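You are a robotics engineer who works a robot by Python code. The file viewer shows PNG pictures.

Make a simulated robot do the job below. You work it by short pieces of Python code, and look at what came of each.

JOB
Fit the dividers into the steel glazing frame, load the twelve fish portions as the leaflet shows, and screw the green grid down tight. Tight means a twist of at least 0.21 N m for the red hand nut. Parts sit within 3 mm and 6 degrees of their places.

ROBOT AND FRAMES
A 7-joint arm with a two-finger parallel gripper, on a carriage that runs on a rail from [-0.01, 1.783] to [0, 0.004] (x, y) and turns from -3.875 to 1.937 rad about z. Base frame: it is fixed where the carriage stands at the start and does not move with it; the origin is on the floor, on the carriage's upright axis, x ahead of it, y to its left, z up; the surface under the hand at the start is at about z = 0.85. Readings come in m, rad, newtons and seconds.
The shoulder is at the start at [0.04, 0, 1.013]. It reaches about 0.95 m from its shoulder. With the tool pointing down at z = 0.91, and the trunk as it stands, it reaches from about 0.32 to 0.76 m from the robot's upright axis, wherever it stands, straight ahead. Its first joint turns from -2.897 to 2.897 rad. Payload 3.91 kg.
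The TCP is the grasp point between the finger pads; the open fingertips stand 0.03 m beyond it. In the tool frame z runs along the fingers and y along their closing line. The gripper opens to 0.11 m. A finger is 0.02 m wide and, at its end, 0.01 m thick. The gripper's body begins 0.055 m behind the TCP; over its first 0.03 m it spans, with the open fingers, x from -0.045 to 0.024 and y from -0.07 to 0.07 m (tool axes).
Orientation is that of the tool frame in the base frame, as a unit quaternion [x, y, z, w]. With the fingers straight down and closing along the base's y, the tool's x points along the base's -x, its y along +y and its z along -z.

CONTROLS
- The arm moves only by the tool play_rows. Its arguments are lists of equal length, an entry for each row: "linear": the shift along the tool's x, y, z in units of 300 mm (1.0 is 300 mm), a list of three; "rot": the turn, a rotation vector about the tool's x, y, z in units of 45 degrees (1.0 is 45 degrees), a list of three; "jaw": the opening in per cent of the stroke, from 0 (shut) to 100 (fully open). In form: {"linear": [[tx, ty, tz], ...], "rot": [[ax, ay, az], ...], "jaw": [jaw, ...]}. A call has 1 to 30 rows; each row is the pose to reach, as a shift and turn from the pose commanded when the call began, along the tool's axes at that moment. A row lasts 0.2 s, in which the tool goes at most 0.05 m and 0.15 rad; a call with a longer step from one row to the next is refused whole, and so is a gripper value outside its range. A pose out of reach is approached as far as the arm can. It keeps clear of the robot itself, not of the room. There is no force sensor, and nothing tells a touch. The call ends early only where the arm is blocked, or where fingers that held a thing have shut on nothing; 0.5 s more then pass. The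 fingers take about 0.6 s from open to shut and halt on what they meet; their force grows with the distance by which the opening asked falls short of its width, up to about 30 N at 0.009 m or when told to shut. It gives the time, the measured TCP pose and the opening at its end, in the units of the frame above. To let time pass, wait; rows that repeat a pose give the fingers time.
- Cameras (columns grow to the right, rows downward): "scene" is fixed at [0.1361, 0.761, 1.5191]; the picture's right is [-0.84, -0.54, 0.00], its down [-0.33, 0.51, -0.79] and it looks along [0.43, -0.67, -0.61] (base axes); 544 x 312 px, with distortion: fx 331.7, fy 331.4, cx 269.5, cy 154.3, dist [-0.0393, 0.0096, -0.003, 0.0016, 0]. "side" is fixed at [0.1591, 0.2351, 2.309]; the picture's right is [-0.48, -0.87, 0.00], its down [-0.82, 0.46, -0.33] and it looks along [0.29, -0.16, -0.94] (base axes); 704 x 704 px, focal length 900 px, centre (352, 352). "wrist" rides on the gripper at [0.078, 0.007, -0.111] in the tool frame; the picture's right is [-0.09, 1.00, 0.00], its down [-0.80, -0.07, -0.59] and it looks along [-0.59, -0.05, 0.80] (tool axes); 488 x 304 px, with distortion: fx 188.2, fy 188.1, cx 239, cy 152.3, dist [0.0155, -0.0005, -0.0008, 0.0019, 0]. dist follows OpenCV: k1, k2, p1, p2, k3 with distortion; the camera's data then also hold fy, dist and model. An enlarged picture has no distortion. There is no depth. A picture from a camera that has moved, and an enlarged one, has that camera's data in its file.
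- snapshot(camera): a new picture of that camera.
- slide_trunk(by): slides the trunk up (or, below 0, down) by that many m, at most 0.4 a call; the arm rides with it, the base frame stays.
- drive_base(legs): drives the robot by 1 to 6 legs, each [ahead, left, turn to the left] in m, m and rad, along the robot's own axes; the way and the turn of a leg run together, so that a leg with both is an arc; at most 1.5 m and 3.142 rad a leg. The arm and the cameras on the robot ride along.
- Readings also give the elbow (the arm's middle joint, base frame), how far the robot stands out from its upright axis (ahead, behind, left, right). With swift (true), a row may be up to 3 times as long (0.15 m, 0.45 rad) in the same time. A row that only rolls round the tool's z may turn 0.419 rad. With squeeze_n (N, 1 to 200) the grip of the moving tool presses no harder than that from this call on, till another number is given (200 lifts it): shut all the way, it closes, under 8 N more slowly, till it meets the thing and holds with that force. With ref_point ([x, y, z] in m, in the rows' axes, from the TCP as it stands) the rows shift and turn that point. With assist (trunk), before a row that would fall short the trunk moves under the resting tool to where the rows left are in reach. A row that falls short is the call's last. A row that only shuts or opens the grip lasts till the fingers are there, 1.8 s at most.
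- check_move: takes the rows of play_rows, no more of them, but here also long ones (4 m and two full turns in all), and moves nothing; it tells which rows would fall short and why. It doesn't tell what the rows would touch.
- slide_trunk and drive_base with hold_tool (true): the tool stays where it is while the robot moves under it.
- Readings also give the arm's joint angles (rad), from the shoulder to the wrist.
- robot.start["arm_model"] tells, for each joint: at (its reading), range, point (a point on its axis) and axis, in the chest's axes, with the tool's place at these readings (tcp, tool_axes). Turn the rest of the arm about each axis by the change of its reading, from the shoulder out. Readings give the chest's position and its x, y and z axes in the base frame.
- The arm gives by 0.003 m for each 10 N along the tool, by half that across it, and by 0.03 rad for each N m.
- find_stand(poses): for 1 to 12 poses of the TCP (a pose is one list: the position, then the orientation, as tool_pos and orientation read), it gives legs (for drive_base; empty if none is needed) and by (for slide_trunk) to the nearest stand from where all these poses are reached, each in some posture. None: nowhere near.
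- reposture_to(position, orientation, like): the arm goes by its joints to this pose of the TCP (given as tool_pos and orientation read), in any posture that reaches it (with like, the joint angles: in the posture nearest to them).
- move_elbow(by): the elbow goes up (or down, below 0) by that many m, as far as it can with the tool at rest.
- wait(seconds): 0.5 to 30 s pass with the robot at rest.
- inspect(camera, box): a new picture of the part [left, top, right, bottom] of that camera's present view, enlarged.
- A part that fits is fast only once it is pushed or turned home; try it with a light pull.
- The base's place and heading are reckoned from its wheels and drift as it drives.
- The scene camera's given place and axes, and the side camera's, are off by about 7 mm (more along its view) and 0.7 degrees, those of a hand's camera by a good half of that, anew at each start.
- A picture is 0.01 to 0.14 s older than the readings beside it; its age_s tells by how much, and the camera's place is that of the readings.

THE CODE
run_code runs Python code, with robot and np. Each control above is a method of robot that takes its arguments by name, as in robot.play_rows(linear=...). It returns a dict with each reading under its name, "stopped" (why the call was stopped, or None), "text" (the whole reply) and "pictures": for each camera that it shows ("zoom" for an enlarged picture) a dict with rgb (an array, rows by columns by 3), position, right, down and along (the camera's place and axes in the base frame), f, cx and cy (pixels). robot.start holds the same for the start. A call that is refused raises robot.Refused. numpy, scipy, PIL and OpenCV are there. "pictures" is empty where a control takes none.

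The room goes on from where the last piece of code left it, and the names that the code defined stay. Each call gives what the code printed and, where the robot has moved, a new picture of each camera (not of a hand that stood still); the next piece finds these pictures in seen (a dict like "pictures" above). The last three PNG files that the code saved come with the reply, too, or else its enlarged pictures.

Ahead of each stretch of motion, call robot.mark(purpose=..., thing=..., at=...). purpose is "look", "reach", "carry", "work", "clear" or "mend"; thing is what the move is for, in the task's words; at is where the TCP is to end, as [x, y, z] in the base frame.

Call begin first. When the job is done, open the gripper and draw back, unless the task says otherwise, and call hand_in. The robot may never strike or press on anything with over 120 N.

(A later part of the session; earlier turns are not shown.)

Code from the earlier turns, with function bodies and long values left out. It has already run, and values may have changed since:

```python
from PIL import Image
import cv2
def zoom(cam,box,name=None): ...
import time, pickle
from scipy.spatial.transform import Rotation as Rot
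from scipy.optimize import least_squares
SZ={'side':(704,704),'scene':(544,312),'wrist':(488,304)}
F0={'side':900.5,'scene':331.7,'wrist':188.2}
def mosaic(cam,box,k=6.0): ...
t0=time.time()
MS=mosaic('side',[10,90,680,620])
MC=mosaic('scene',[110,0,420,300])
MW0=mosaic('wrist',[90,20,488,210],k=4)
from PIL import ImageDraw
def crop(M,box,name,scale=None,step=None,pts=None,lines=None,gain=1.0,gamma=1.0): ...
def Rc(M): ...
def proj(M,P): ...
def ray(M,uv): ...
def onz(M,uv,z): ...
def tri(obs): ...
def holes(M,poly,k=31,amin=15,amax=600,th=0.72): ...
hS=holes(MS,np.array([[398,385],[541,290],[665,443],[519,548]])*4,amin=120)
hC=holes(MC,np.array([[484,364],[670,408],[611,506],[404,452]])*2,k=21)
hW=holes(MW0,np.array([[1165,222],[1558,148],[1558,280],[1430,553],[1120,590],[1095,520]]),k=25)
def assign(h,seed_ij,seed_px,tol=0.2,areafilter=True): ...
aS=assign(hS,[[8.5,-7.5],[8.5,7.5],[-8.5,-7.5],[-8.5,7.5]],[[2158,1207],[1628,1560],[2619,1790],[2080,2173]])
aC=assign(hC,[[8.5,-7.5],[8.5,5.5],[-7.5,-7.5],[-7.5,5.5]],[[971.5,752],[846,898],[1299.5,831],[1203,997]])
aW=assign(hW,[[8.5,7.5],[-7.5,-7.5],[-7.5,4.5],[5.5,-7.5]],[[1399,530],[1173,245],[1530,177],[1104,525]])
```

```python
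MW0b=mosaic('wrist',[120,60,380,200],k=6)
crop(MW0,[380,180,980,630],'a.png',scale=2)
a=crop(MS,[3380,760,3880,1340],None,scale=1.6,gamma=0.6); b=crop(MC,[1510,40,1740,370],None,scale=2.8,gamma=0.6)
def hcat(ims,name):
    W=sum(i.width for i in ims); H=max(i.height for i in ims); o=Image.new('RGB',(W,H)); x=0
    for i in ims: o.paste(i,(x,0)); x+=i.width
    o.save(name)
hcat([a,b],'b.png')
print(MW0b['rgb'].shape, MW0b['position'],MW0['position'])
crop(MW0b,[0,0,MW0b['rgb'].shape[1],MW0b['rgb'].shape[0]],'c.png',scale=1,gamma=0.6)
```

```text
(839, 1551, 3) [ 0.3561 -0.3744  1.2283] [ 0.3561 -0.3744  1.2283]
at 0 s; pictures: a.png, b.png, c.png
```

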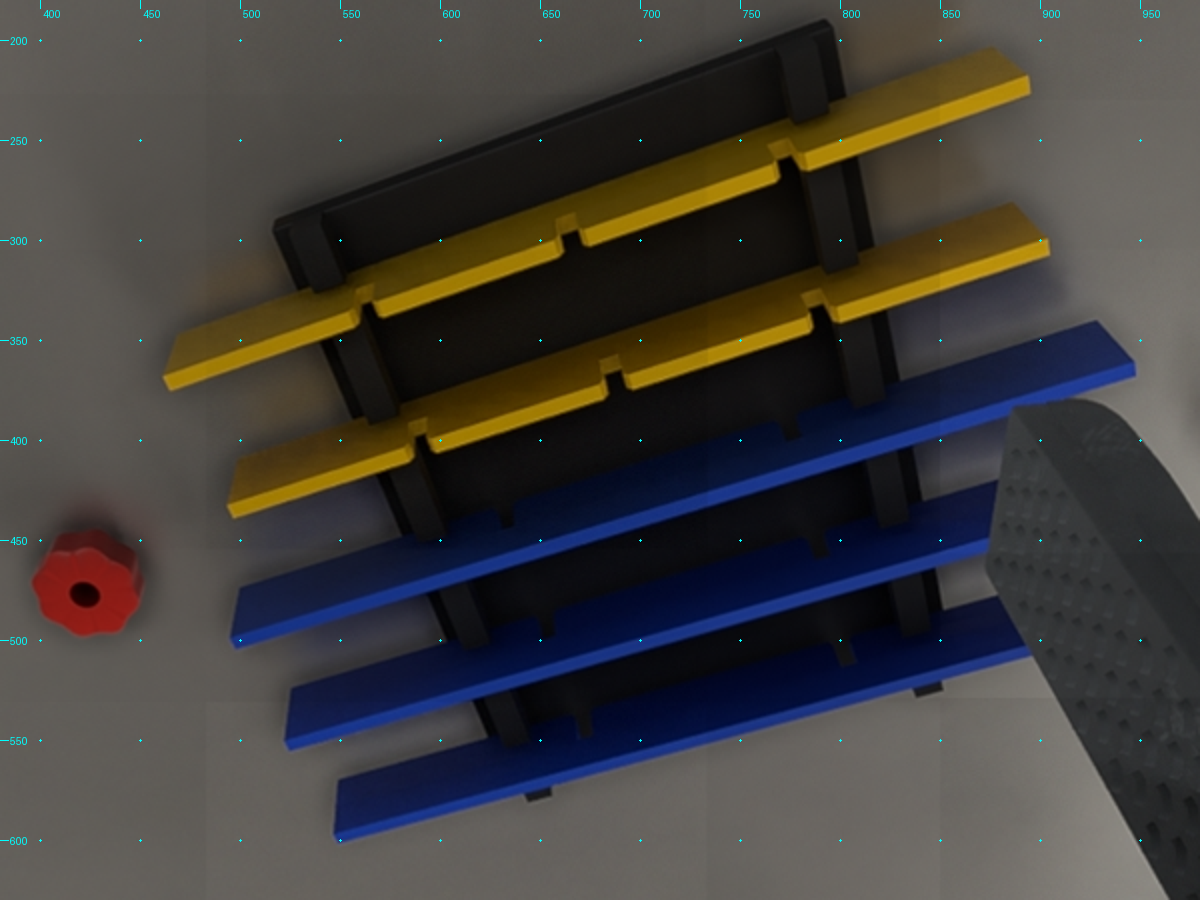

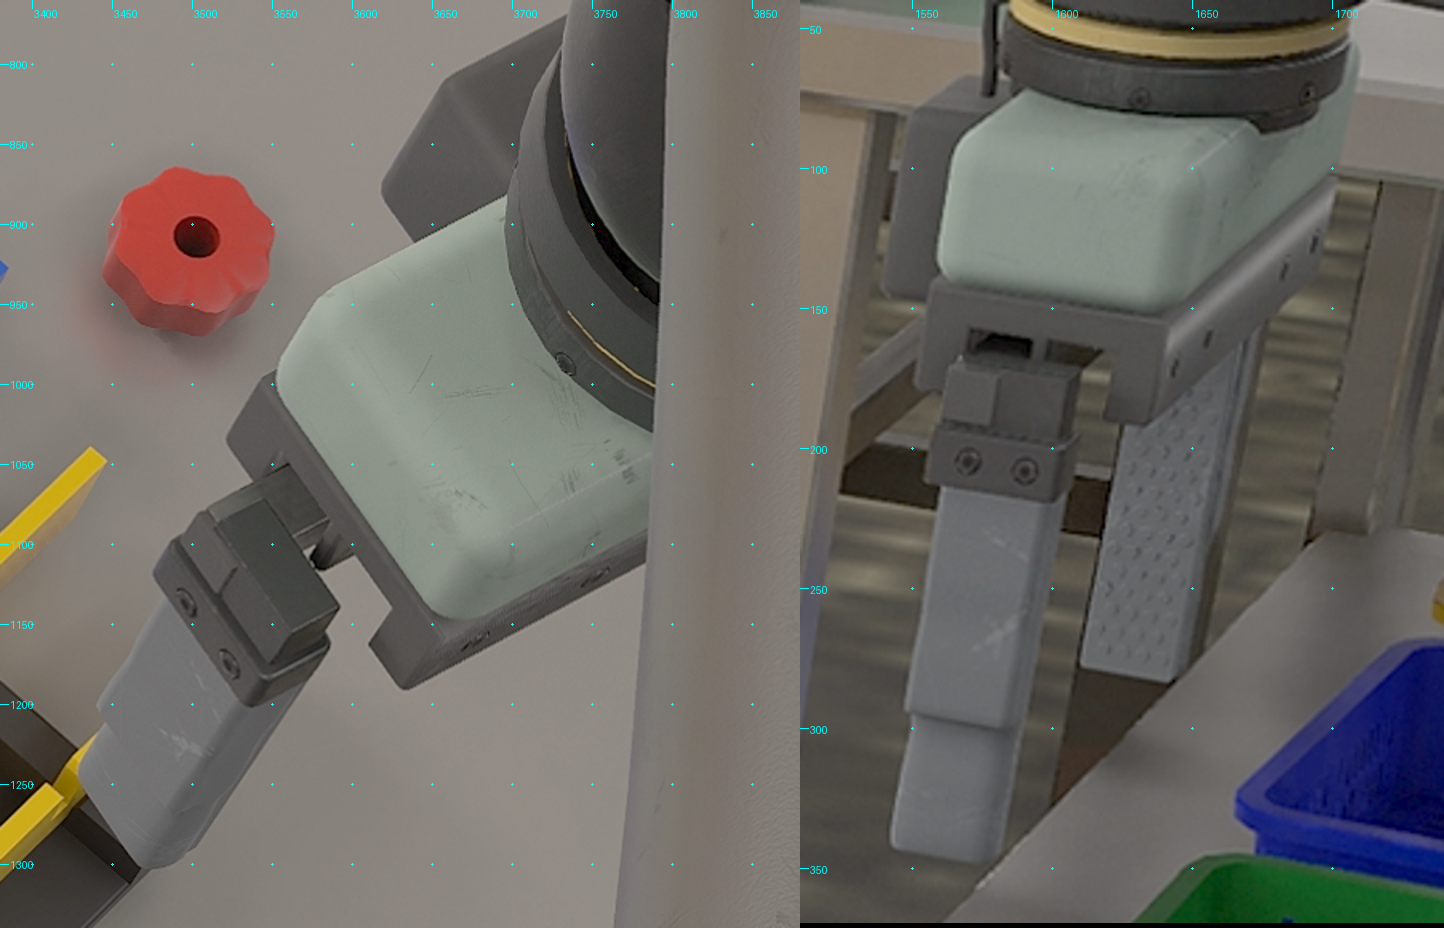

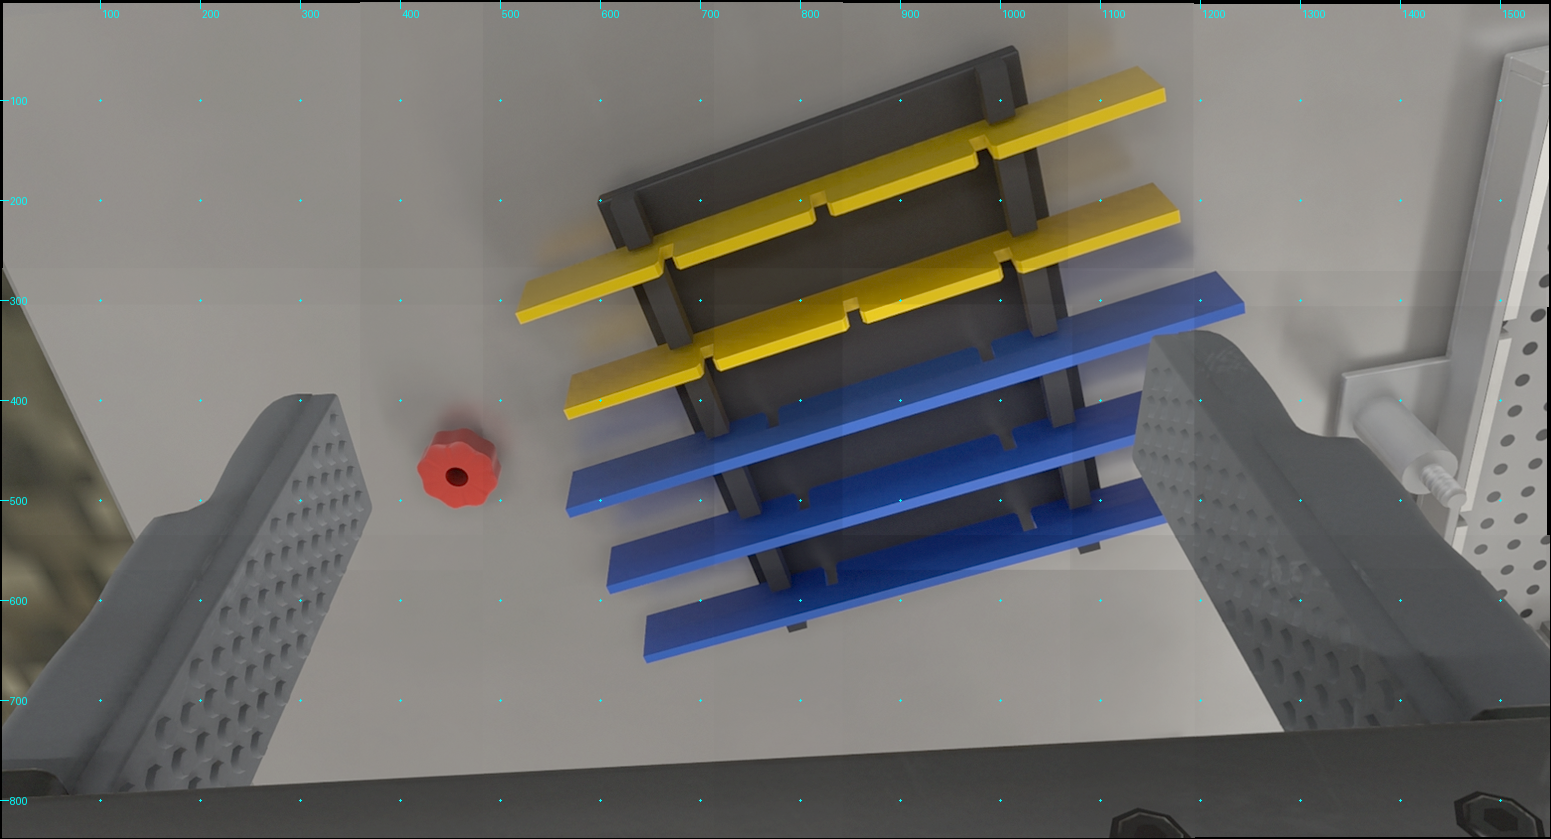

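```python
crop(MS,[1920,120,3100,920],'a.png',scale=1.25,gamma=0.8)
crop(MC,[700,350,1120,700],'b.png',scale=3,gamma=0.8)
hcat([crop(MS,[2400,1310,2600,1530],None,scale=2.5,gamma=0.8),crop(MS,[1650,1820,1850,2040],None,scale=2.5,gamma=0.8),crop(MC,[1140,670,1200,780],None,scale=5,gamma=0.8),crop(MC,[930,915,1040,1055],None,scale=4,gamma=0.8)],'c.png')
```

```text
at 0 s; pictures: a.png, b.png, c.png
```

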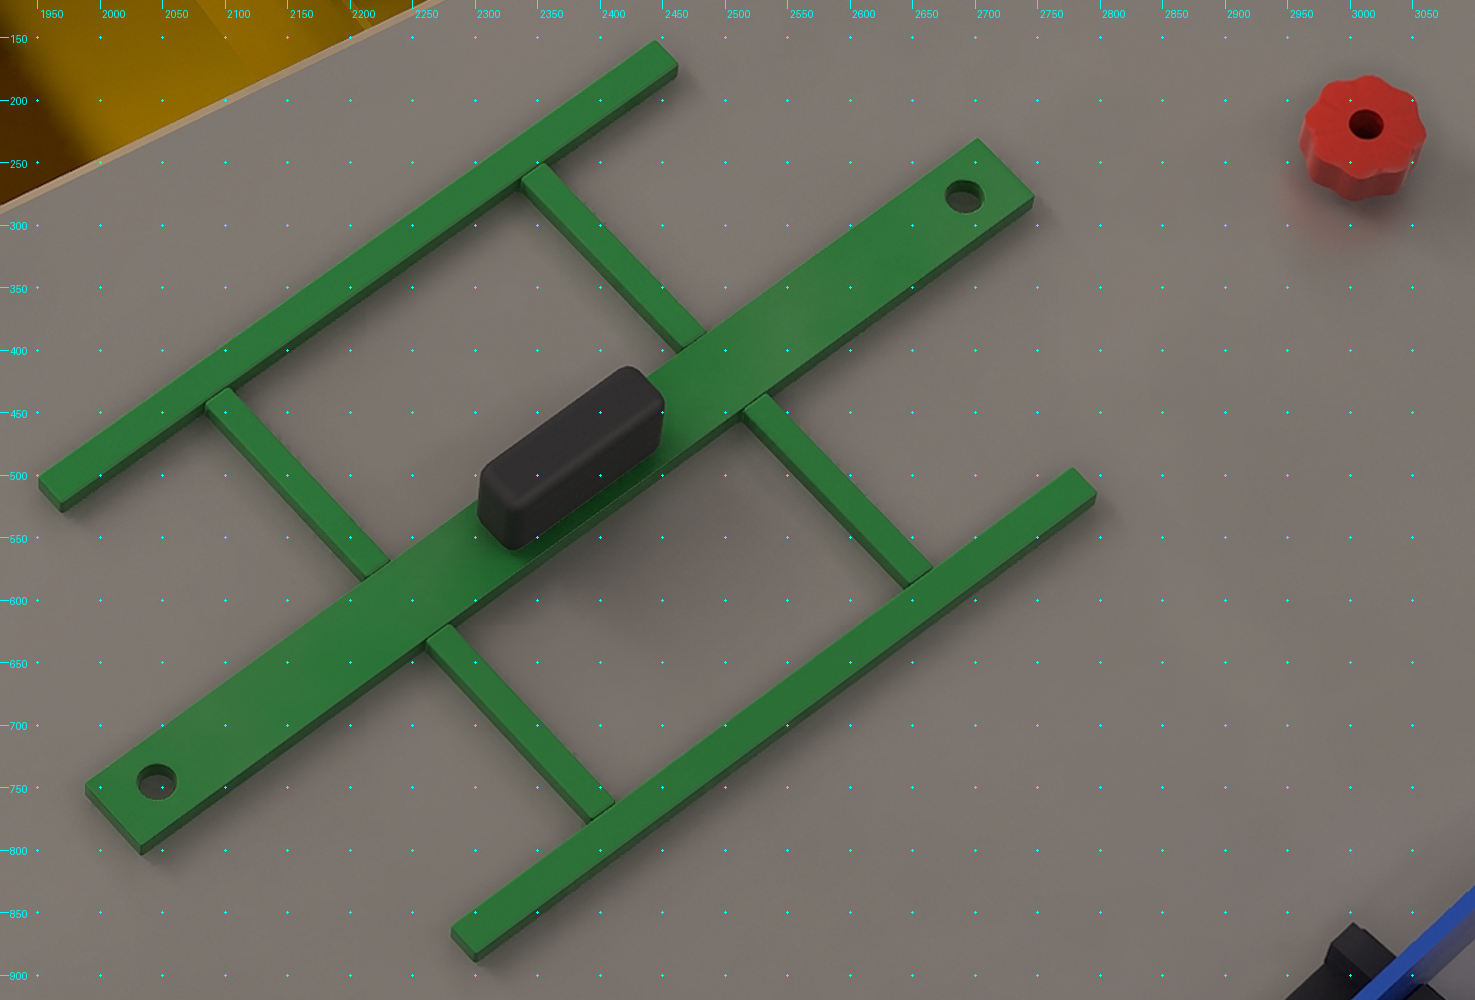

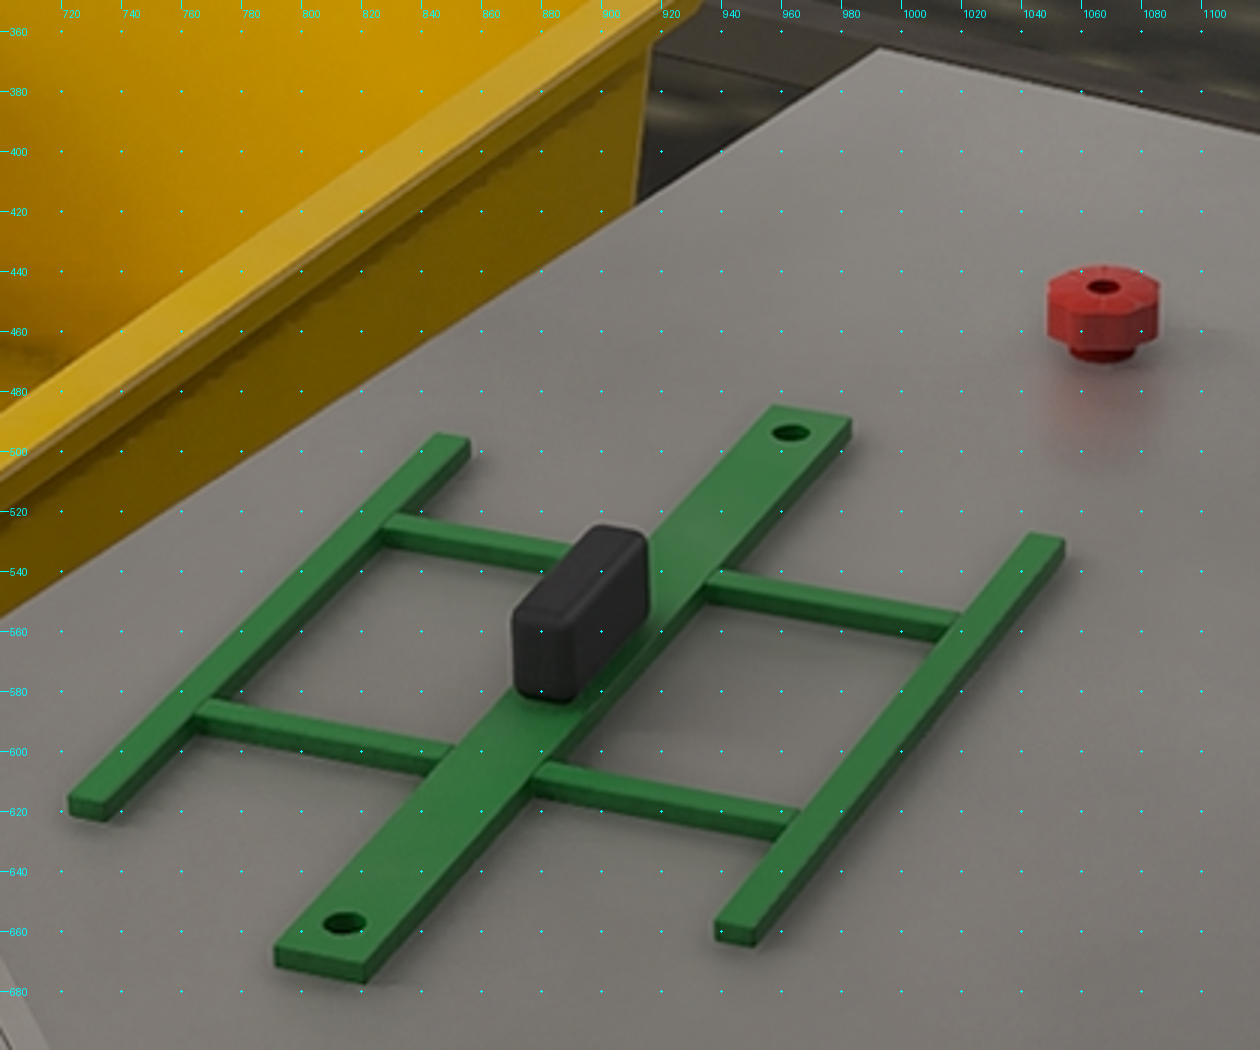

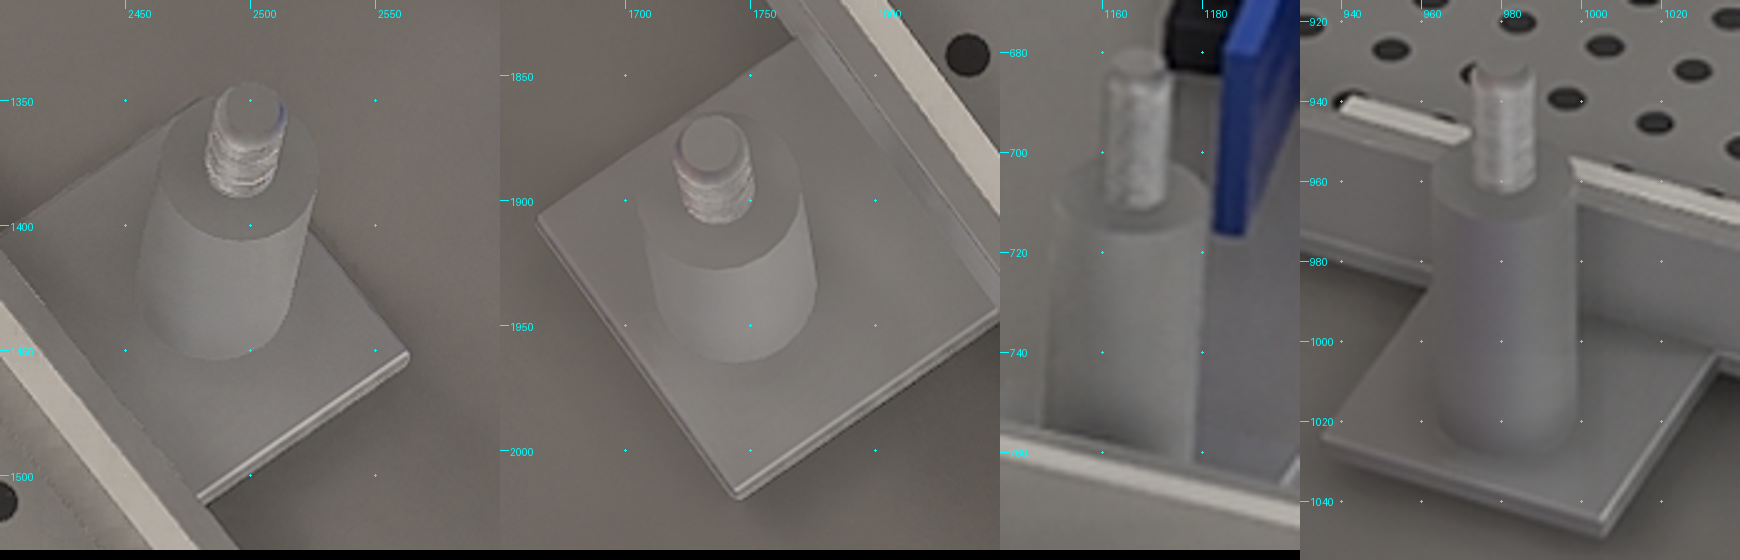

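```python
def U(org,s,xy,off=0): return np.array([org[0]+(xy[0]-off+0.5)/s-0.5,org[1]+(xy[1]+0.5)/s-0.5])
def nrm(M,uv):
    uv=np.asarray(uv,float); return np.stack([(uv[...,0]-M['cx'])/M['f'],(uv[...,1]-M['cy'])/M['f']],-1)
def Tpose(r): return np.array(r['tool_pos'],float),Rot.from_quat(r['orientation']).as_matrix()
SH={0:Tpose(robot.start)}
p0,R0=SH[0]
WM_p=R0.T@(MW0['position']-p0); WM_R=R0.T@Rc(MW0)
print(WM_p,WM_R)
FIX={'side':(MS['position'].copy(),Rc(MS)),'scene':(MC['position'].copy(),Rc(MC))}
OBS=[]  # (cam, shot, kind, key, normalised xy, sigma)
def ob(M,shot,kind,key,uv,s=0.7): OBS.append((M['cam'],shot,kind,key,nrm(M,uv),s/M['f']))
for M,a in ((MS,aS),(MC,aC),(MW0,aW)): ob(M,0,'holes',a[0],a[1],1.0)
sa=lambda *xy:U((2560,1220),1/0.6,xy); sb=lambda *xy:U((3080,720),2,xy); cc=lambda *xy:U((1150,490),1/0.36,xy); wa=lambda *xy:U((380,180),2,xy)
for k,v in dict(B3L=sa(111,95),B3Lb=sa(95.5,153),B2L=sa(272,243.5),B2Lb=sa(254.5,299),B1L=sa(435.5,393.5),B1Lb=sa(414.5,447),Y2L=sa(666.5,481.5),Y2Lb=sa(642.5,535),Y1L=sa(833.5,635),B3R=sb(213.5,73),B2R=sb(406,238.5),B1R=sb(600.5,406),Y2R=sb(723.5,647),N1=sb(846,376)).items(): ob(MS,0,'w',k,v)
for k,v in dict(B3R=cc(300,62.5),B3L=cc(105,530),B3Lb=cc(99.5,630),B2R=cc(450,80),B2L=cc(276,554.5),B2Lb=cc(268,655),B1R=cc(601,98.5),B1L=cc(450,578),B1Lb=cc(439,680),Y2R=cc(746,146),Y2L=cc(636,566),Y2Lb=cc(623,667),Y1R=cc(903.5,164.5),Y1L=cc(812.5,590),N1=cc(690,101.5)).items(): ob(MC,0,'w',k,v,0.5)
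for k,v in dict(Y1R=wa(166,384),Y1L=wa(1030,85),Y2R=wa(231,512.5),Y2L=wa(1049,247),B1R=wa(232.5,643),B1L=wa(1135.5,368.5),B2R=wa(286.5,745.5),B3R=wa(335.5,838),N1=wa(85,594)).items(): ob(MW0,0,'w',k,v,0.5)
sg=lambda *xy:U((1920,120),1.25,xy); cg=lambda *xy:U((700,350),3,xy)
for k,(a,b) in dict(GR=(sg(964.5,196),cg(791,433)),GL=(sg(157,781.5),cg(344.5,923)),N2=(sg(1366,124),cg(1103.5,287)),Ga=(sg(667,52),cg(454.5,436)),Gb=(sg(1085,480),cg(1048,536)),
   SR=(U((2400,1310),2.5,(251,109)),U((1140,670),5,(1139,62),1000)),SL=(U((1650,1820),2.5,(710,143),500),U((930,915),4,(1504,60),1300)),
   PR=(U((2400,1310),2.5,(240,165)),U((1140,670),5,(1134,191),1000)),PL=(U((1650,1820),2.5,(719,189),500),U((930,915),4,(1505,171),1300))).items():
    ob(MS,0,'w',k,a,1.0); ob(MC,0,'w',k,b,0.7)
# tool points
ts=lambda *xy:U((3380,760),1.6,xy); tc=lambda *xy:U((1510,40),2.8,xy,800)
for k,v in dict(tipmp=(336,394),tipmm=(372,507),tippp=(1153,337),tippm=(1132,461)).items(): ob(MW0b,0,'t',k,v,2)
ob(MC,0,'t','tipmm',tc(1081,668),1); ob(MC,0,'t','tipmp',tc(1173,682),1)
ob(MS,0,'t','fspm',ts(186,604)); ob(MS,0,'t','fspp',ts(230,664)); ob(MC,0,'t','fspm',tc(967,462)); ob(MC,0,'t','fspp',tc(1025,470))
ob(MS,0,'t','bs1',ts(474,641),1.5); ob(MS,0,'t','bs2',ts(594,574),1.5)
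for k,v in dict(bs1=tc(1174,369),bs2=tc(1208,339),bs3=tc(1284,271),bs4=tc(1315,243)).items(): ob(MC,0,'t',k,v,1)
for k,v in dict(bs1=(1118,707),bs2=(884,718),bs3=(347,744)).items(): ob(MW0,0,'t',k,v,3)
GW={0:0.1101}
def toolpt(k,w,P):
    sg={'p':1,'m':-1}
    if k.startswith('tip'): t=P['tip']; return np.array([sg[k[4]]*t[0],sg[k[3]]*(w/2+t[1]),t[2]])
    if k.startswith('fs'): t=P['fs']; return np.array([sg[k[3]]*t[0],sg[k[2]]*(w/2+t[1]),t[2]])
    if k.startswith('bs'): t=P['bs']; return np.array([t[0],{'1':t[1],'2':t[2],'3':-t[2],'4':-t[1]}[k[2]],t[3]])
    if k.startswith('bn'): t=P['bs']; return np.array([-t[0],{'1':t[1],'2':t[2],'3':-t[2],'4':-t[1]}[k[2]],t[3]])
def toolT(shot,P):
    p,R=SH[shot]; d=P.get(('sh',shot),np.zeros(6))
    return p+d[:3],Rot.from_rotvec(d[3:]).as_matrix()@R
def camT(cam,shot,P):
    d=P[cam]
    if cam=='wrist':
        p,R=toolT(shot,P); p,R=p+R@WM_p,R@WM_R
    else: p,R=FIX[cam]
    return p+R@d[:3],R@Rot.from_rotvec(d[3:]).as_matrix()
def fr2w(uvz,P=None):
    f=(P or PAR)['frame']; c,s=np.cos(f[3]),np.sin(f[3]); q=np.asarray(uvz,float)
    return np.stack([f[0]+c*q[...,0]-s*q[...,1],f[1]+s*q[...,0]+c*q[...,1],f[2]+q[...,2]],-1)
def w2fr(X,P=None):
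    f=(P or PAR)['frame']; c,s=np.cos(f[3]),np.sin(f[3]); q=np.asarray(X,float)-f[:3]
    return np.stack([c*q[...,0]+s*q[...,1],-s*q[...,0]+c*q[...,1],q[...,2]],-1)
PAR={'side':np.zeros(6),'scene':np.zeros(6),'wrist':np.zeros(6),'frame':np.array([0.576,-0.01,0.853,0.118,0.013,0.0125]),'tip':np.array([0.01,0,0.03]),'fs':np.array([0.006,0.015,-0.05]),'bs':np.array([0.024,0.04,0.022,-0.06])}
ZEQ=[['B3L','B2L','B1L','B3R','B2R','B1R','Y1L','Y1R','Y2L','Y2R'],['N1','N2'],['GR','GL','Ga','Gb'],['SR','SL'],['PR','PL']]
SHS=np.array([0.0004]*3+[0.0015]*3)
def resid(P,rep=False):
    out=[]; C={}
    for cam,shot,kind,key,xy,s in OBS:
        ck=(cam,shot if cam=='wrist' else 0)
        if ck not in C: C[ck]=camT(cam,shot,P)
        p,R=C[ck]
        if kind=='holes': X=fr2w(np.c_[key*P['frame'][4:6],np.zeros(len(key))],P)
        elif kind=='w': X=P[key]
        else:
            tp,tR=toolT(shot,P); X=tp+tR@toolpt(key,GW[shot],P)
        q=(X-p)@R; e=(q[...,:2]/q[...,2:]-xy)/s
        out.append(e.ravel())
        if rep and (kind=='holes' or np.abs(e).max()>1.8): print(cam,shot,kind,key if kind!='holes' else '',np.sqrt((e**2).mean()).round(2) if kind=='holes' else e.round(1))
    for c in ('side','scene'): out.append(P[c]/np.array([.007,.007,.012,.012,.012,.012]))
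    out.append(P['wrist']/np.array([.004,.004,.006,.007,.007,.007]))
    for k in P:
        if isinstance(k,tuple): out.append(P[k]/SHS)
    out.append((P['tip']-[0.01,0,0.03])/[0.002,0.0004,0.002])
    out.append([(P['frame'][2]-0.853)/0.008])
    for g in ZEQ:
        z=np.array([P[k][2] for k in g]); out.append((z-z.mean())/0.0002)
    return np.concatenate(out)
def solve(rep=True):
    for o in OBS:
        if o[2]=='w' and o[3] not in PAR:
            p,R=camT(o[0],o[1],PAR); d=R@np.r_[o[4],1]; PAR[o[3]]=p+d*(0.87-p[2])/d[2]
        if ('sh',o[1]) not in PAR: PAR[('sh',o[1])]=np.zeros(6)
    ks=list(PAR); ix=np.cumsum([0]+[len(PAR[k]) for k in ks])
    un=lambda x:{k:x[ix[i]:ix[i+1]] for i,k in enumerate(ks)}
    s=least_squares(lambda x:resid(un(x)),np.concatenate([PAR[k] for k in ks]),x_scale=1e-3,loss='soft_l1',f_scale=2)
    PAR.update(un(s.x)); 
    sd=un(np.sqrt(np.diag(np.linalg.pinv(s.jac.T@s.jac))))
    if rep: resid(PAR,True)
    return sd
np.set_printoptions(precision=4,suppress=True,linewidth=160)
sd=solve()
for k in PAR: print(k,PAR[k],sd[k])
```

```text
[ 0.07828684  0.00665659 -0.1125    ] [[-9.00924453e-02 -8.00970767e-01 -5.91886122e-01]
 [ 9.95933322e-01 -7.22105660e-02 -5.38744104e-02]
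 [ 4.11395939e-04 -5.94332790e-01  8.04219103e-01]]
side 0 holes  0.43
scene 0 holes  0.42
wrist 0 holes  0.58
side 0 w B1L [ 11.1 -14.1]
side 0 w Y2L [  9. -14.]
side 0 w Y1L [  9.6 -16. ]
side 0 w B3R [ 2.3 -1.2]
side 0 w B2R [ 2.2 -1.5]
side 0 w Y2R [ 1.3 -4. ]
scene 0 w B3L [-2.6  7.3]
scene 0 w B2L [-2.3  7.1]
scene 0 w B1L [-2.6  2. ]
scene 0 w Y2L [-3.   1.3]
scene 0 w Y1L [-2.5  1.2]
wrist 0 w Y1L [ 6.6 -1.4]
wrist 0 w Y2R [ 6.6 -1.2]
wrist 0 w Y2L [ 8.6 -1.9]
wrist 0 w B1R [ 7.8 -0.4]
wrist 0 w B1L [ 8.  -1.7]
wrist 0 w B2R [ 8.3 -0.6]
wrist 0 w B3R [ 9.  -0.3]
wrist 0 w N1 [ 2.5 -0.1]
scene 0 w GL [-0.5  3.1]
scene 0 w SR [-1.  -3.1]
side 0 w SL [1.9 0.4]
scene 0 w SL [-3.2  0.9]
scene 0 w PR [-0.7 -3.5]
scene 0 w PL [-2.   1.1]
side 0 t fspm [1.9 0.8]
side 0 t fspp [0.3 2.2]
scene 0 t fspm [-10.6  -1.4]
scene 0 t fspp [-11.   -0.5]
side 0 t bs1 [22.3 -6.1]
side 0 t bs2 [21.1 -3.9]
scene 0 t bs1 [-2.1  1.4]
scene 0 t bs2 [-2.3  1.7]
wrist 0 t bs1 [ 2.8 -0.8]
wrist 0 t bs2 [ 5.8 -0.7]
side [-0.0292  0.0042  0.01   -0.0061  0.0242 -0.0143] [0.0036 0.0018 0.0079 0.0009 0.0018 0.0025]
scene [ 0.0092  0.0027  0.0166 -0.007   0.0003  0.0101] [0.0035 0.0029 0.0068 0.0008 0.0021 0.0016]
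wrist [-0.0052 -0.0032  0.0016  0.002   0.0111 -0.0114] [0.0004 0.0011 0.0017 0.0018 0.0021 0.0019]
frame [ 0.5565 -0.0149  0.8675  0.1286  0.0127  0.0123] [0.0013 0.0022 0.0024 0.0026 0.0001 0.0001]
tip [0.0097 0.0005 0.0293] [0.0002 0.0004 0.0018]
fs [ 0.0054  0.0274 -0.0528] [0.0002 0.0008 0.0019]
bs [ 0.0228  0.0465  0.0262 -0.0633] [0.0004 0.0007 0.0004 0.0019]
('sh', 0) [ 0.     -0.      0.      0.0003  0.0013 -0.0001] [0.0004 0.0004 0.0004 0.0014 0.0016 0.0015]
B3L [ 0.5866 -0.1944  0.8885] [0.0012 0.0013 0.0024]
B3Lb [ 0.5851 -0.1933  0.8668] [0.0012 0.0013 0.0025]
B2L [ 0.5505 -0.2046  0.8885] [0.001  0.0012 0.0024]
B2Lb [ 0.5493 -0.2037  0.8665] [0.001  0.0012 0.0025]
B1L [ 0.5161 -0.2183  0.8882] [0.0009 0.0014 0.0024]
B1Lb [ 0.5133 -0.214   0.8664] [0.0009 0.0011 0.0025]
Y2L [ 0.4845 -0.244   0.8882] [0.0008 0.0012 0.0024]
Y2Lb [ 0.4816 -0.24    0.8661] [0.0007 0.001  0.0025]
Y1L [ 0.4485 -0.2547  0.8881] [0.0006 0.0011 0.0024]
B3R [ 0.6513 -0.4248  0.8883] [0.0015 0.0009 0.0024]
B2R [ 0.6153 -0.4352  0.8883] [0.0013 0.0008 0.0024]
B1R [ 0.5793 -0.4456  0.8882] [0.0011 0.0008 0.0024]
Y2R [ 0.5392 -0.4404  0.8883] [0.0009 0.0008 0.0024]
N1 [ 0.5714 -0.4888  0.8712] [0.0011 0.001  0.0025]
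Y1R [ 0.5035 -0.4524  0.8881] [0.0007 0.0007 0.0024]
GR [ 0.8715 -0.3903  0.8624] [0.0028 0.0013 0.0025]
GL [ 0.8228 -0.1369  0.8625] [0.0025 0.0019 0.0025]
N2 [ 0.8386 -0.4851  0.8712] [0.0026 0.0014 0.0025]
Ga [ 0.9414 -0.3459  0.8624] [0.0032 0.0015 0.0025]
Gb [ 0.7894 -0.3754  0.8624] [0.0023 0.0011 0.0025]
SR [ 0.5732 -0.1407  0.9227] [0.0012 0.0016 0.0023]
SL [0.5402 0.1127 0.9229] [0.0015 0.003  0.0023]
PR [ 0.5731 -0.1413  0.9056] [0.0012 0.0016 0.0024]
PL [0.5399 0.1125 0.9058] [0.0015 0.003  0.0024]
at 0 s; pictures: none, as the robot has not moved
```

```python
aW=assign(hW,[[8.5,7.5],[-7.5,-6.5],[-7.5,5.5],[5.5,-6.5]],[[1399,530],[1173,245],[1530,177],[1104,525]])
OBS[2]=('wrist',0,'holes',aW[0],nrm(MW0,aW[1]),1.0/MW0['f'])
sd=solve()
for k in PAR: print(k,PAR[k],sd[k])
```

```text
side 0 holes  0.1
scene 0 holes  0.14
wrist 0 holes  0.1
side [ 0.0046  0.0014  0.0036 -0.0029  0.0031 -0.0041] [0.0026 0.0015 0.007  0.0008 0.0012 0.0022]
scene [ 0.0001  0.0071  0.0111 -0.0047  0.0045  0.0138] [0.003  0.0026 0.0061 0.0006 0.0018 0.0015]
wrist [-0.0036 -0.0028  0.0016  0.0021  0.0013 -0.0109] [0.0003 0.0011 0.0016 0.0015 0.0016 0.0017]
frame [ 0.565  -0.0218  0.8575  0.1225  0.0129  0.0124] [0.0011 0.0019 0.0024 0.0023 0.0001 0.0001]
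tip [0.0096 0.0004 0.029 ] [0.0002 0.0003 0.0018]
fs [ 0.0055  0.0162 -0.049 ] [0.0001 0.0005 0.0019]
bs [ 0.0228  0.046   0.0252 -0.064 ] [0.0003 0.0004 0.0002 0.0019]
('sh', 0) [ 0.      0.      0.      0.0007  0.     -0.    ] [0.0004 0.0004 0.0004 0.0012 0.0014 0.0014]
B3L [ 0.592  -0.2009  0.8848] [0.001  0.0011 0.0023]
B3Lb [ 0.5918 -0.2008  0.8591] [0.001  0.0012 0.0024]
B2L [ 0.5555 -0.2109  0.8848] [0.0009 0.0011 0.0023]
B2Lb [ 0.5554 -0.211   0.8589] [0.0009 0.0011 0.0024]
B1L [ 0.5189 -0.2209  0.8849] [0.0007 0.001  0.0023]
B1Lb [ 0.5189 -0.221   0.8589] [0.0007 0.001  0.0024]
Y2L [ 0.4868 -0.2467  0.8849] [0.0006 0.0008 0.0023]
Y2Lb [ 0.4865 -0.2468  0.8589] [0.0006 0.0009 0.0024]
Y1L [ 0.4503 -0.2567  0.8849] [0.0005 0.0008 0.0023]
B3R [ 0.6551 -0.4308  0.8848] [0.0013 0.0007 0.0023]
B2R [ 0.6187 -0.4408  0.8849] [0.0011 0.0007 0.0023]
B1R [ 0.5822 -0.4508  0.8849] [0.001  0.0007 0.0023]
Y2R [ 0.5415 -0.4449  0.8849] [0.0008 0.0006 0.0023]
N1 [ 0.5739 -0.4933  0.868 ] [0.001  0.0008 0.0024]
Y1R [ 0.5051 -0.4552  0.8849] [0.0007 0.0007 0.0023]
GR [ 0.8795 -0.3996  0.8566] [0.0024 0.0012 0.0024]
GL [ 0.833  -0.145   0.8566] [0.0022 0.0017 0.0024]
N2 [ 0.8437 -0.4925  0.868 ] [0.0023 0.0012 0.0024]
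Ga [ 0.951  -0.3557  0.8565] [0.0028 0.0014 0.0024]
Gb [ 0.7964 -0.3839  0.8566] [0.002  0.001  0.0024]
SR [ 0.5806 -0.1499  0.9128] [0.001  0.0014 0.0022]
SL [0.5491 0.1065 0.9128] [0.0013 0.0026 0.0022]
PR [ 0.5806 -0.1502  0.8954] [0.001  0.0014 0.0023]
PL [0.549  0.1065 0.8954] [0.0013 0.0026 0.0023]
at 0 s; pictures: none, as the robot has not moved
```

```python
def cal(M,shot=0):
    p,R=camT(M['cam'],shot,PAR); o=dict(M); o.update(position=p,right=R[:,0],down=R[:,1],along=R[:,2]); return o
S,C,W0=cal(MS),cal(MC),cal(MW0)
# inner top corners
for nm,a,b in (('far right',U((1540,1100),1000/1180,(531,45)),U((770,660),1000/610,(322,98))),('near right',U((1540,1100),1000/1180,(948,572)),U((770,660),1000/610,(934,244))),('near left',U((1540,1100),1000/1180,(455,922)),U((770,660),1000/610,(738,583))),('far left',U((1540,1100),1000/1180,(46,368)),U((770,660),1000/610,(62,394)))):
    X,e=tri([(S,a),(C,b)]); print(nm,w2fr(X),np.round(e,4))
def ortho(M,org,ex,ey,xr,yr,res,gain=1.0,gamma=1.0,step=None,marks=None):
    # picture: right = ex, up = ey
    xs=np.arange(xr[0],xr[1],res); ys=np.arange(yr[1],yr[0],-res)
    X=np.asarray(org)+xs[None,:,None]*np.asarray(ex)+ys[:,None,None]*np.asarray(ey)
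    uv=proj(M,X).astype(np.float32)
    a=cv2.remap(M['rgb'],uv[...,0],uv[...,1],cv2.INTER_CUBIC)
    if step==0: return a,xs,ys
    im=Image.fromarray((np.clip(a/255.*gain,0,1)**gamma*255).astype(np.uint8)); d=ImageDraw.Draw(im)
    if step is None: step=[s for s in (0.001,0.002,0.005,0.01,0.02,0.05) if s/res>=45][0]
    gx=np.arange(np.ceil(xr[0]/step),xr[1]/step)*step; gy=np.arange(np.ceil(yr[0]/step),yr[1]/step)*step
    for x in gx:
        X=(x-xr[0])/res; d.line([(X,0),(X,8)],fill=(0,255,255)); d.text((X+2,8),'%g'%round(x*1000,1),fill=(0,255,255))
        for y in gy:
            Y=(yr[1]-y)/res; X_,Y_=round(X),round(Y); d.point([(X_,Y_),(X_-1,Y_),(X_+1,Y_),(X_,Y_-1),(X_,Y_+1)],fill=(0,255,255))
    for y in gy:
        Y=(yr[1]-y)/res; d.line([(0,Y),(8,Y)],fill=(0,255,255)); d.text((10,Y-5),'%g'%round(y*1000,1),fill=(0,255,255))
    for L in (marks or []): d.line([((p[0]-xr[0])/res,(yr[1]-p[1])/res) for p in L],fill=(255,0,255))
    return im
def frax():
    t=PAR['frame'][3]; return np.array([np.cos(t),np.sin(t),0]),np.array([-np.sin(t),np.cos(t),0]),np.array([0,0,1.])
eu,ev,ez=frax()
ortho(S,fr2w([0,0,0.0215]),eu,ev,(-0.13,0.13),(-0.115,0.115),0.0002,gamma=0.8).save('a.png')
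def vcat(ims,name):
    W=max(i.width for i in ims); H=sum(i.height for i in ims); o=Image.new('RGB',(W,H)); y=0
    for i in ims: o.paste(i,(0,y)); y+=i.height
    o.save(name)
hcat([crop(MS,[1690,1380,1780,1470],None,scale=6,gamma=0.8),crop(MS,[2280,1310,2370,1400],None,scale=6,gamma=0.8),crop(MS,[2330,1950,2420,2040],None,scale=6,gamma=0.8)],'b.png')
hcat([crop(MC,[1060,725,1240,825],None,scale=6,gamma=0.8),crop(MW0,[1450,410,1530,470],None,scale=7,gamma=0.8)],'c.png')
for k in ('Y1','Y2','B1','B2','B3'):
    d=PAR[k+'L']-PAR[k+'R']; print(k,(PAR[k+'L']+PAR[k+'R'])/2,np.linalg.norm(d),np.degrees(np.arctan2(d[1],d[0])))
print(w2fr(PAR['SR']),w2fr(PAR['SL']),w2fr(PAR['PR']),w2fr(PAR['PL']),np.linalg.norm(PAR['GR']-PAR['GL']))
```

```text
far right [ 0.1161 -0.1007  0.0165] [0.0001 0.0001]
near right [-0.1158 -0.1003  0.0167] [0.0004 0.0004]
near left [-0.1157  0.0992  0.0176] [0.0001 0.0001]
far left [0.1153 0.0992 0.0174] [0.0001 0.0001]
Y1 [ 0.4777 -0.3559  0.8849] 0.20592979894888971 105.42919618452797
Y2 [ 0.5142 -0.3458  0.8849] 0.20565124363103096 105.42441444482327
B1 [ 0.5506 -0.3358  0.8849] 0.23838601465376946 105.39697665377932
B2 [ 0.5871 -0.3258  0.8848] 0.23842811553963042 105.36312463814583
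B3 [ 0.6236 -0.3158  0.8848] 0.23837308507037186 105.34505604844034
[-0.0001 -0.1291  0.0553] [-0.0001  0.1292  0.0554] [-0.0002 -0.1294  0.0379] [-0.0002  0.1292  0.038 ] 0.2587609588494594
at 0 s; pictures: a.png, b.png, c.png
```

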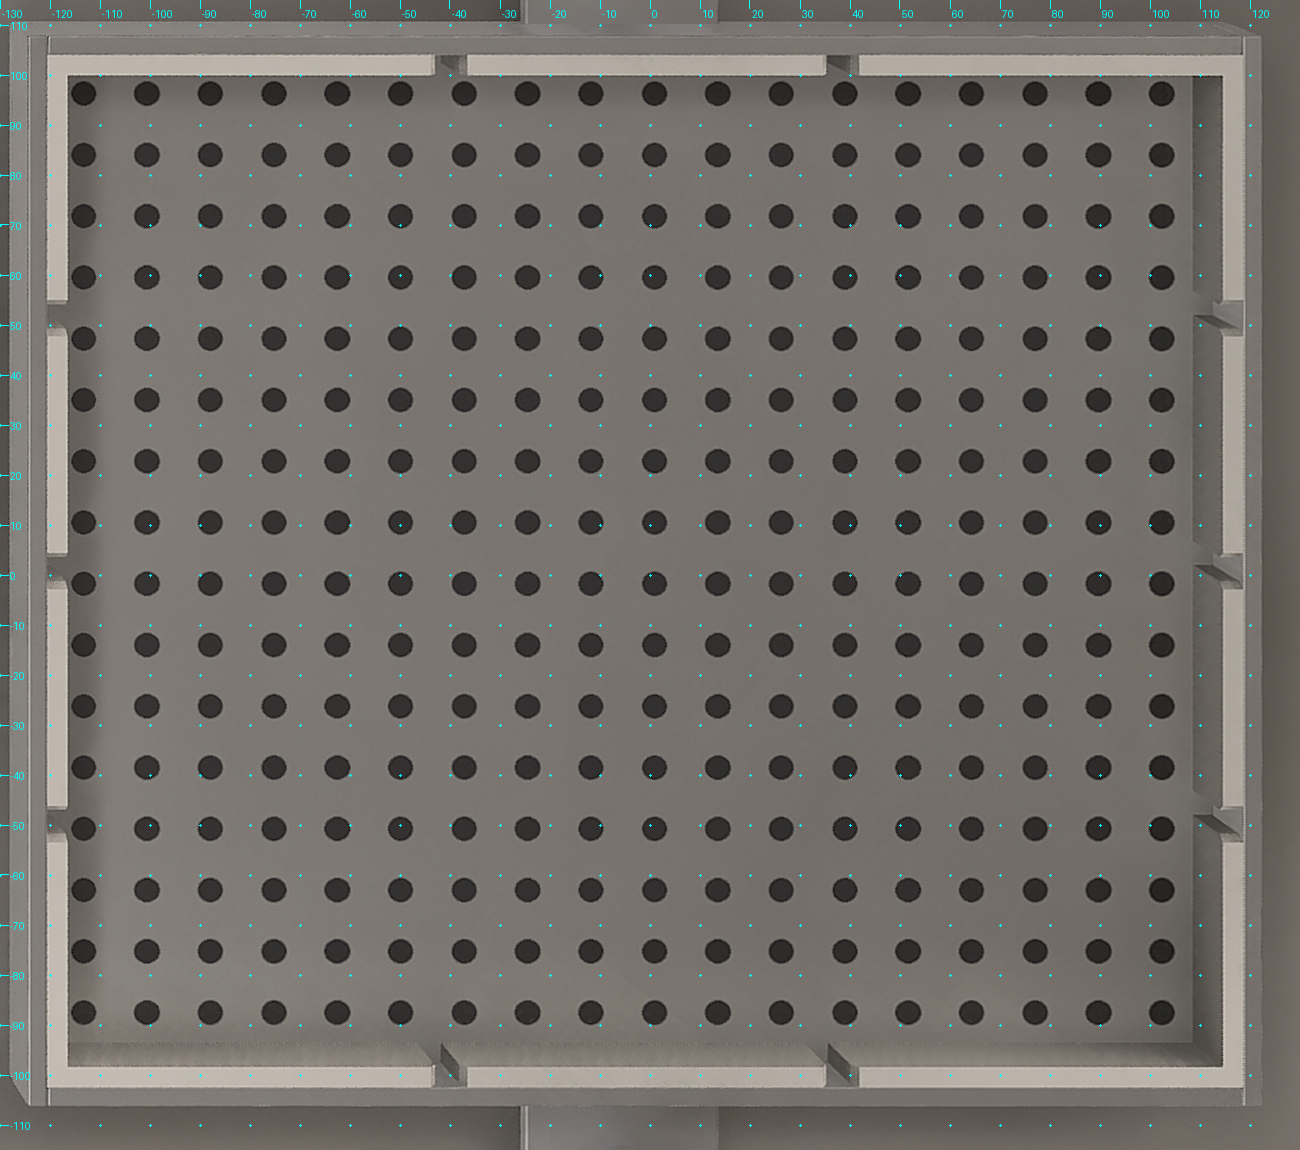

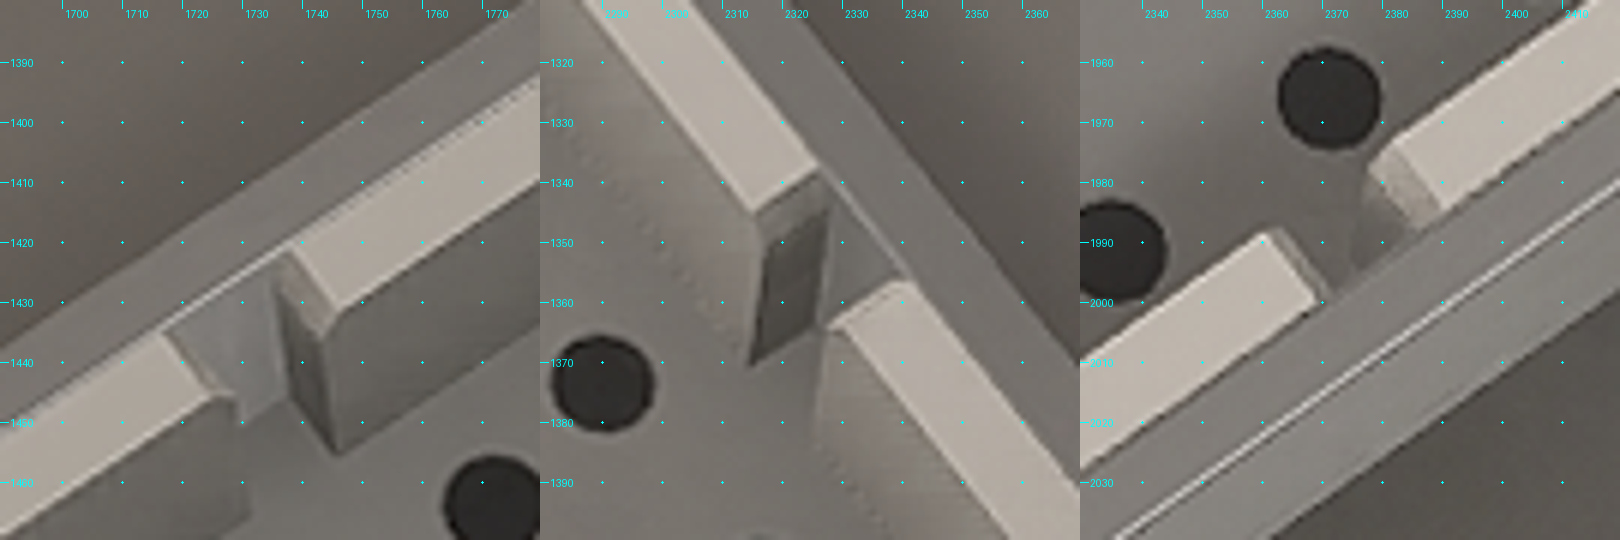

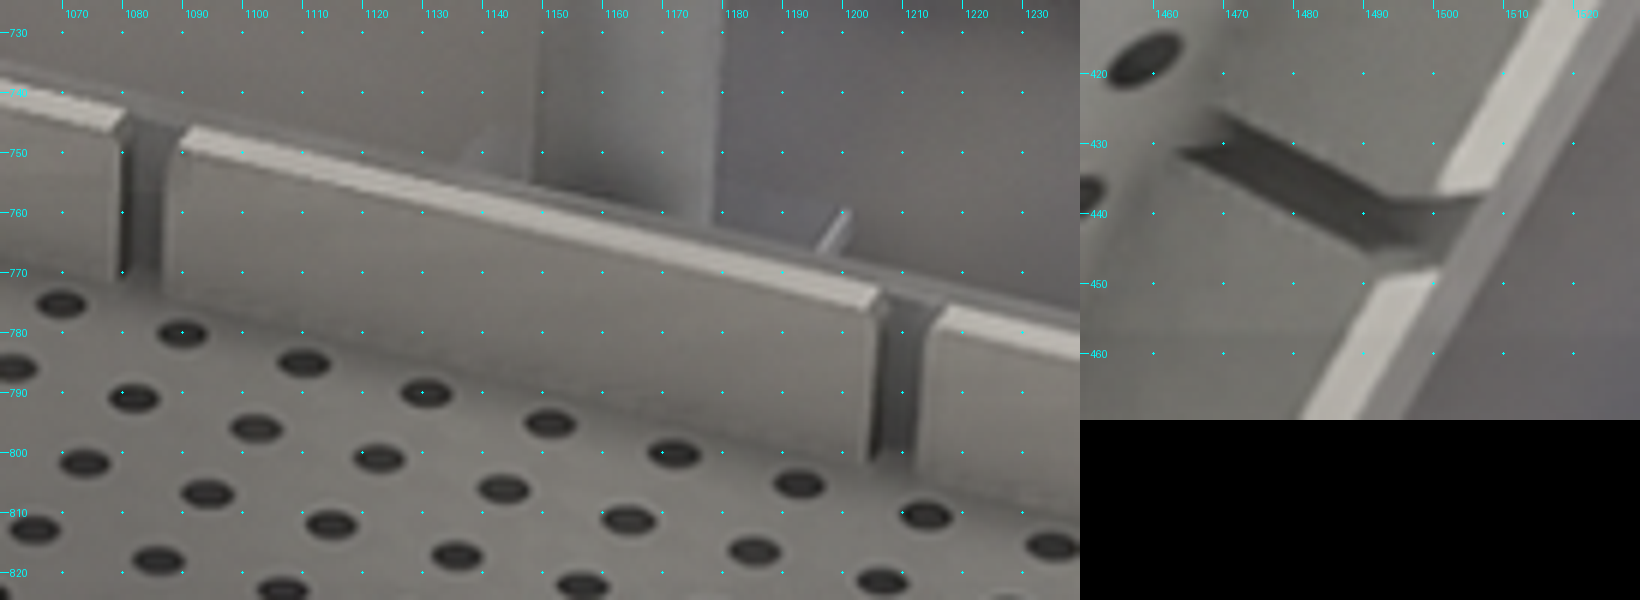

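```python
X_,Y_=np.array([1,0,0.]),np.array([0,1,0.])
ortho(S,[0,0,0.892],X_,Y_,(0.40,0.78),(0.14,0.58),0.0004,gamma=0.8).save('a.png')
ortho(C,[0,0,0.892],X_,Y_,(0.40,0.78),(0.14,0.58),0.0004,gamma=0.8).save('b.png')
crop(MC,[480,1300,900,1720],'c.png',gamma=0.8)
```

```text
at 0 s; pictures: a.png, b.png, c.png
```

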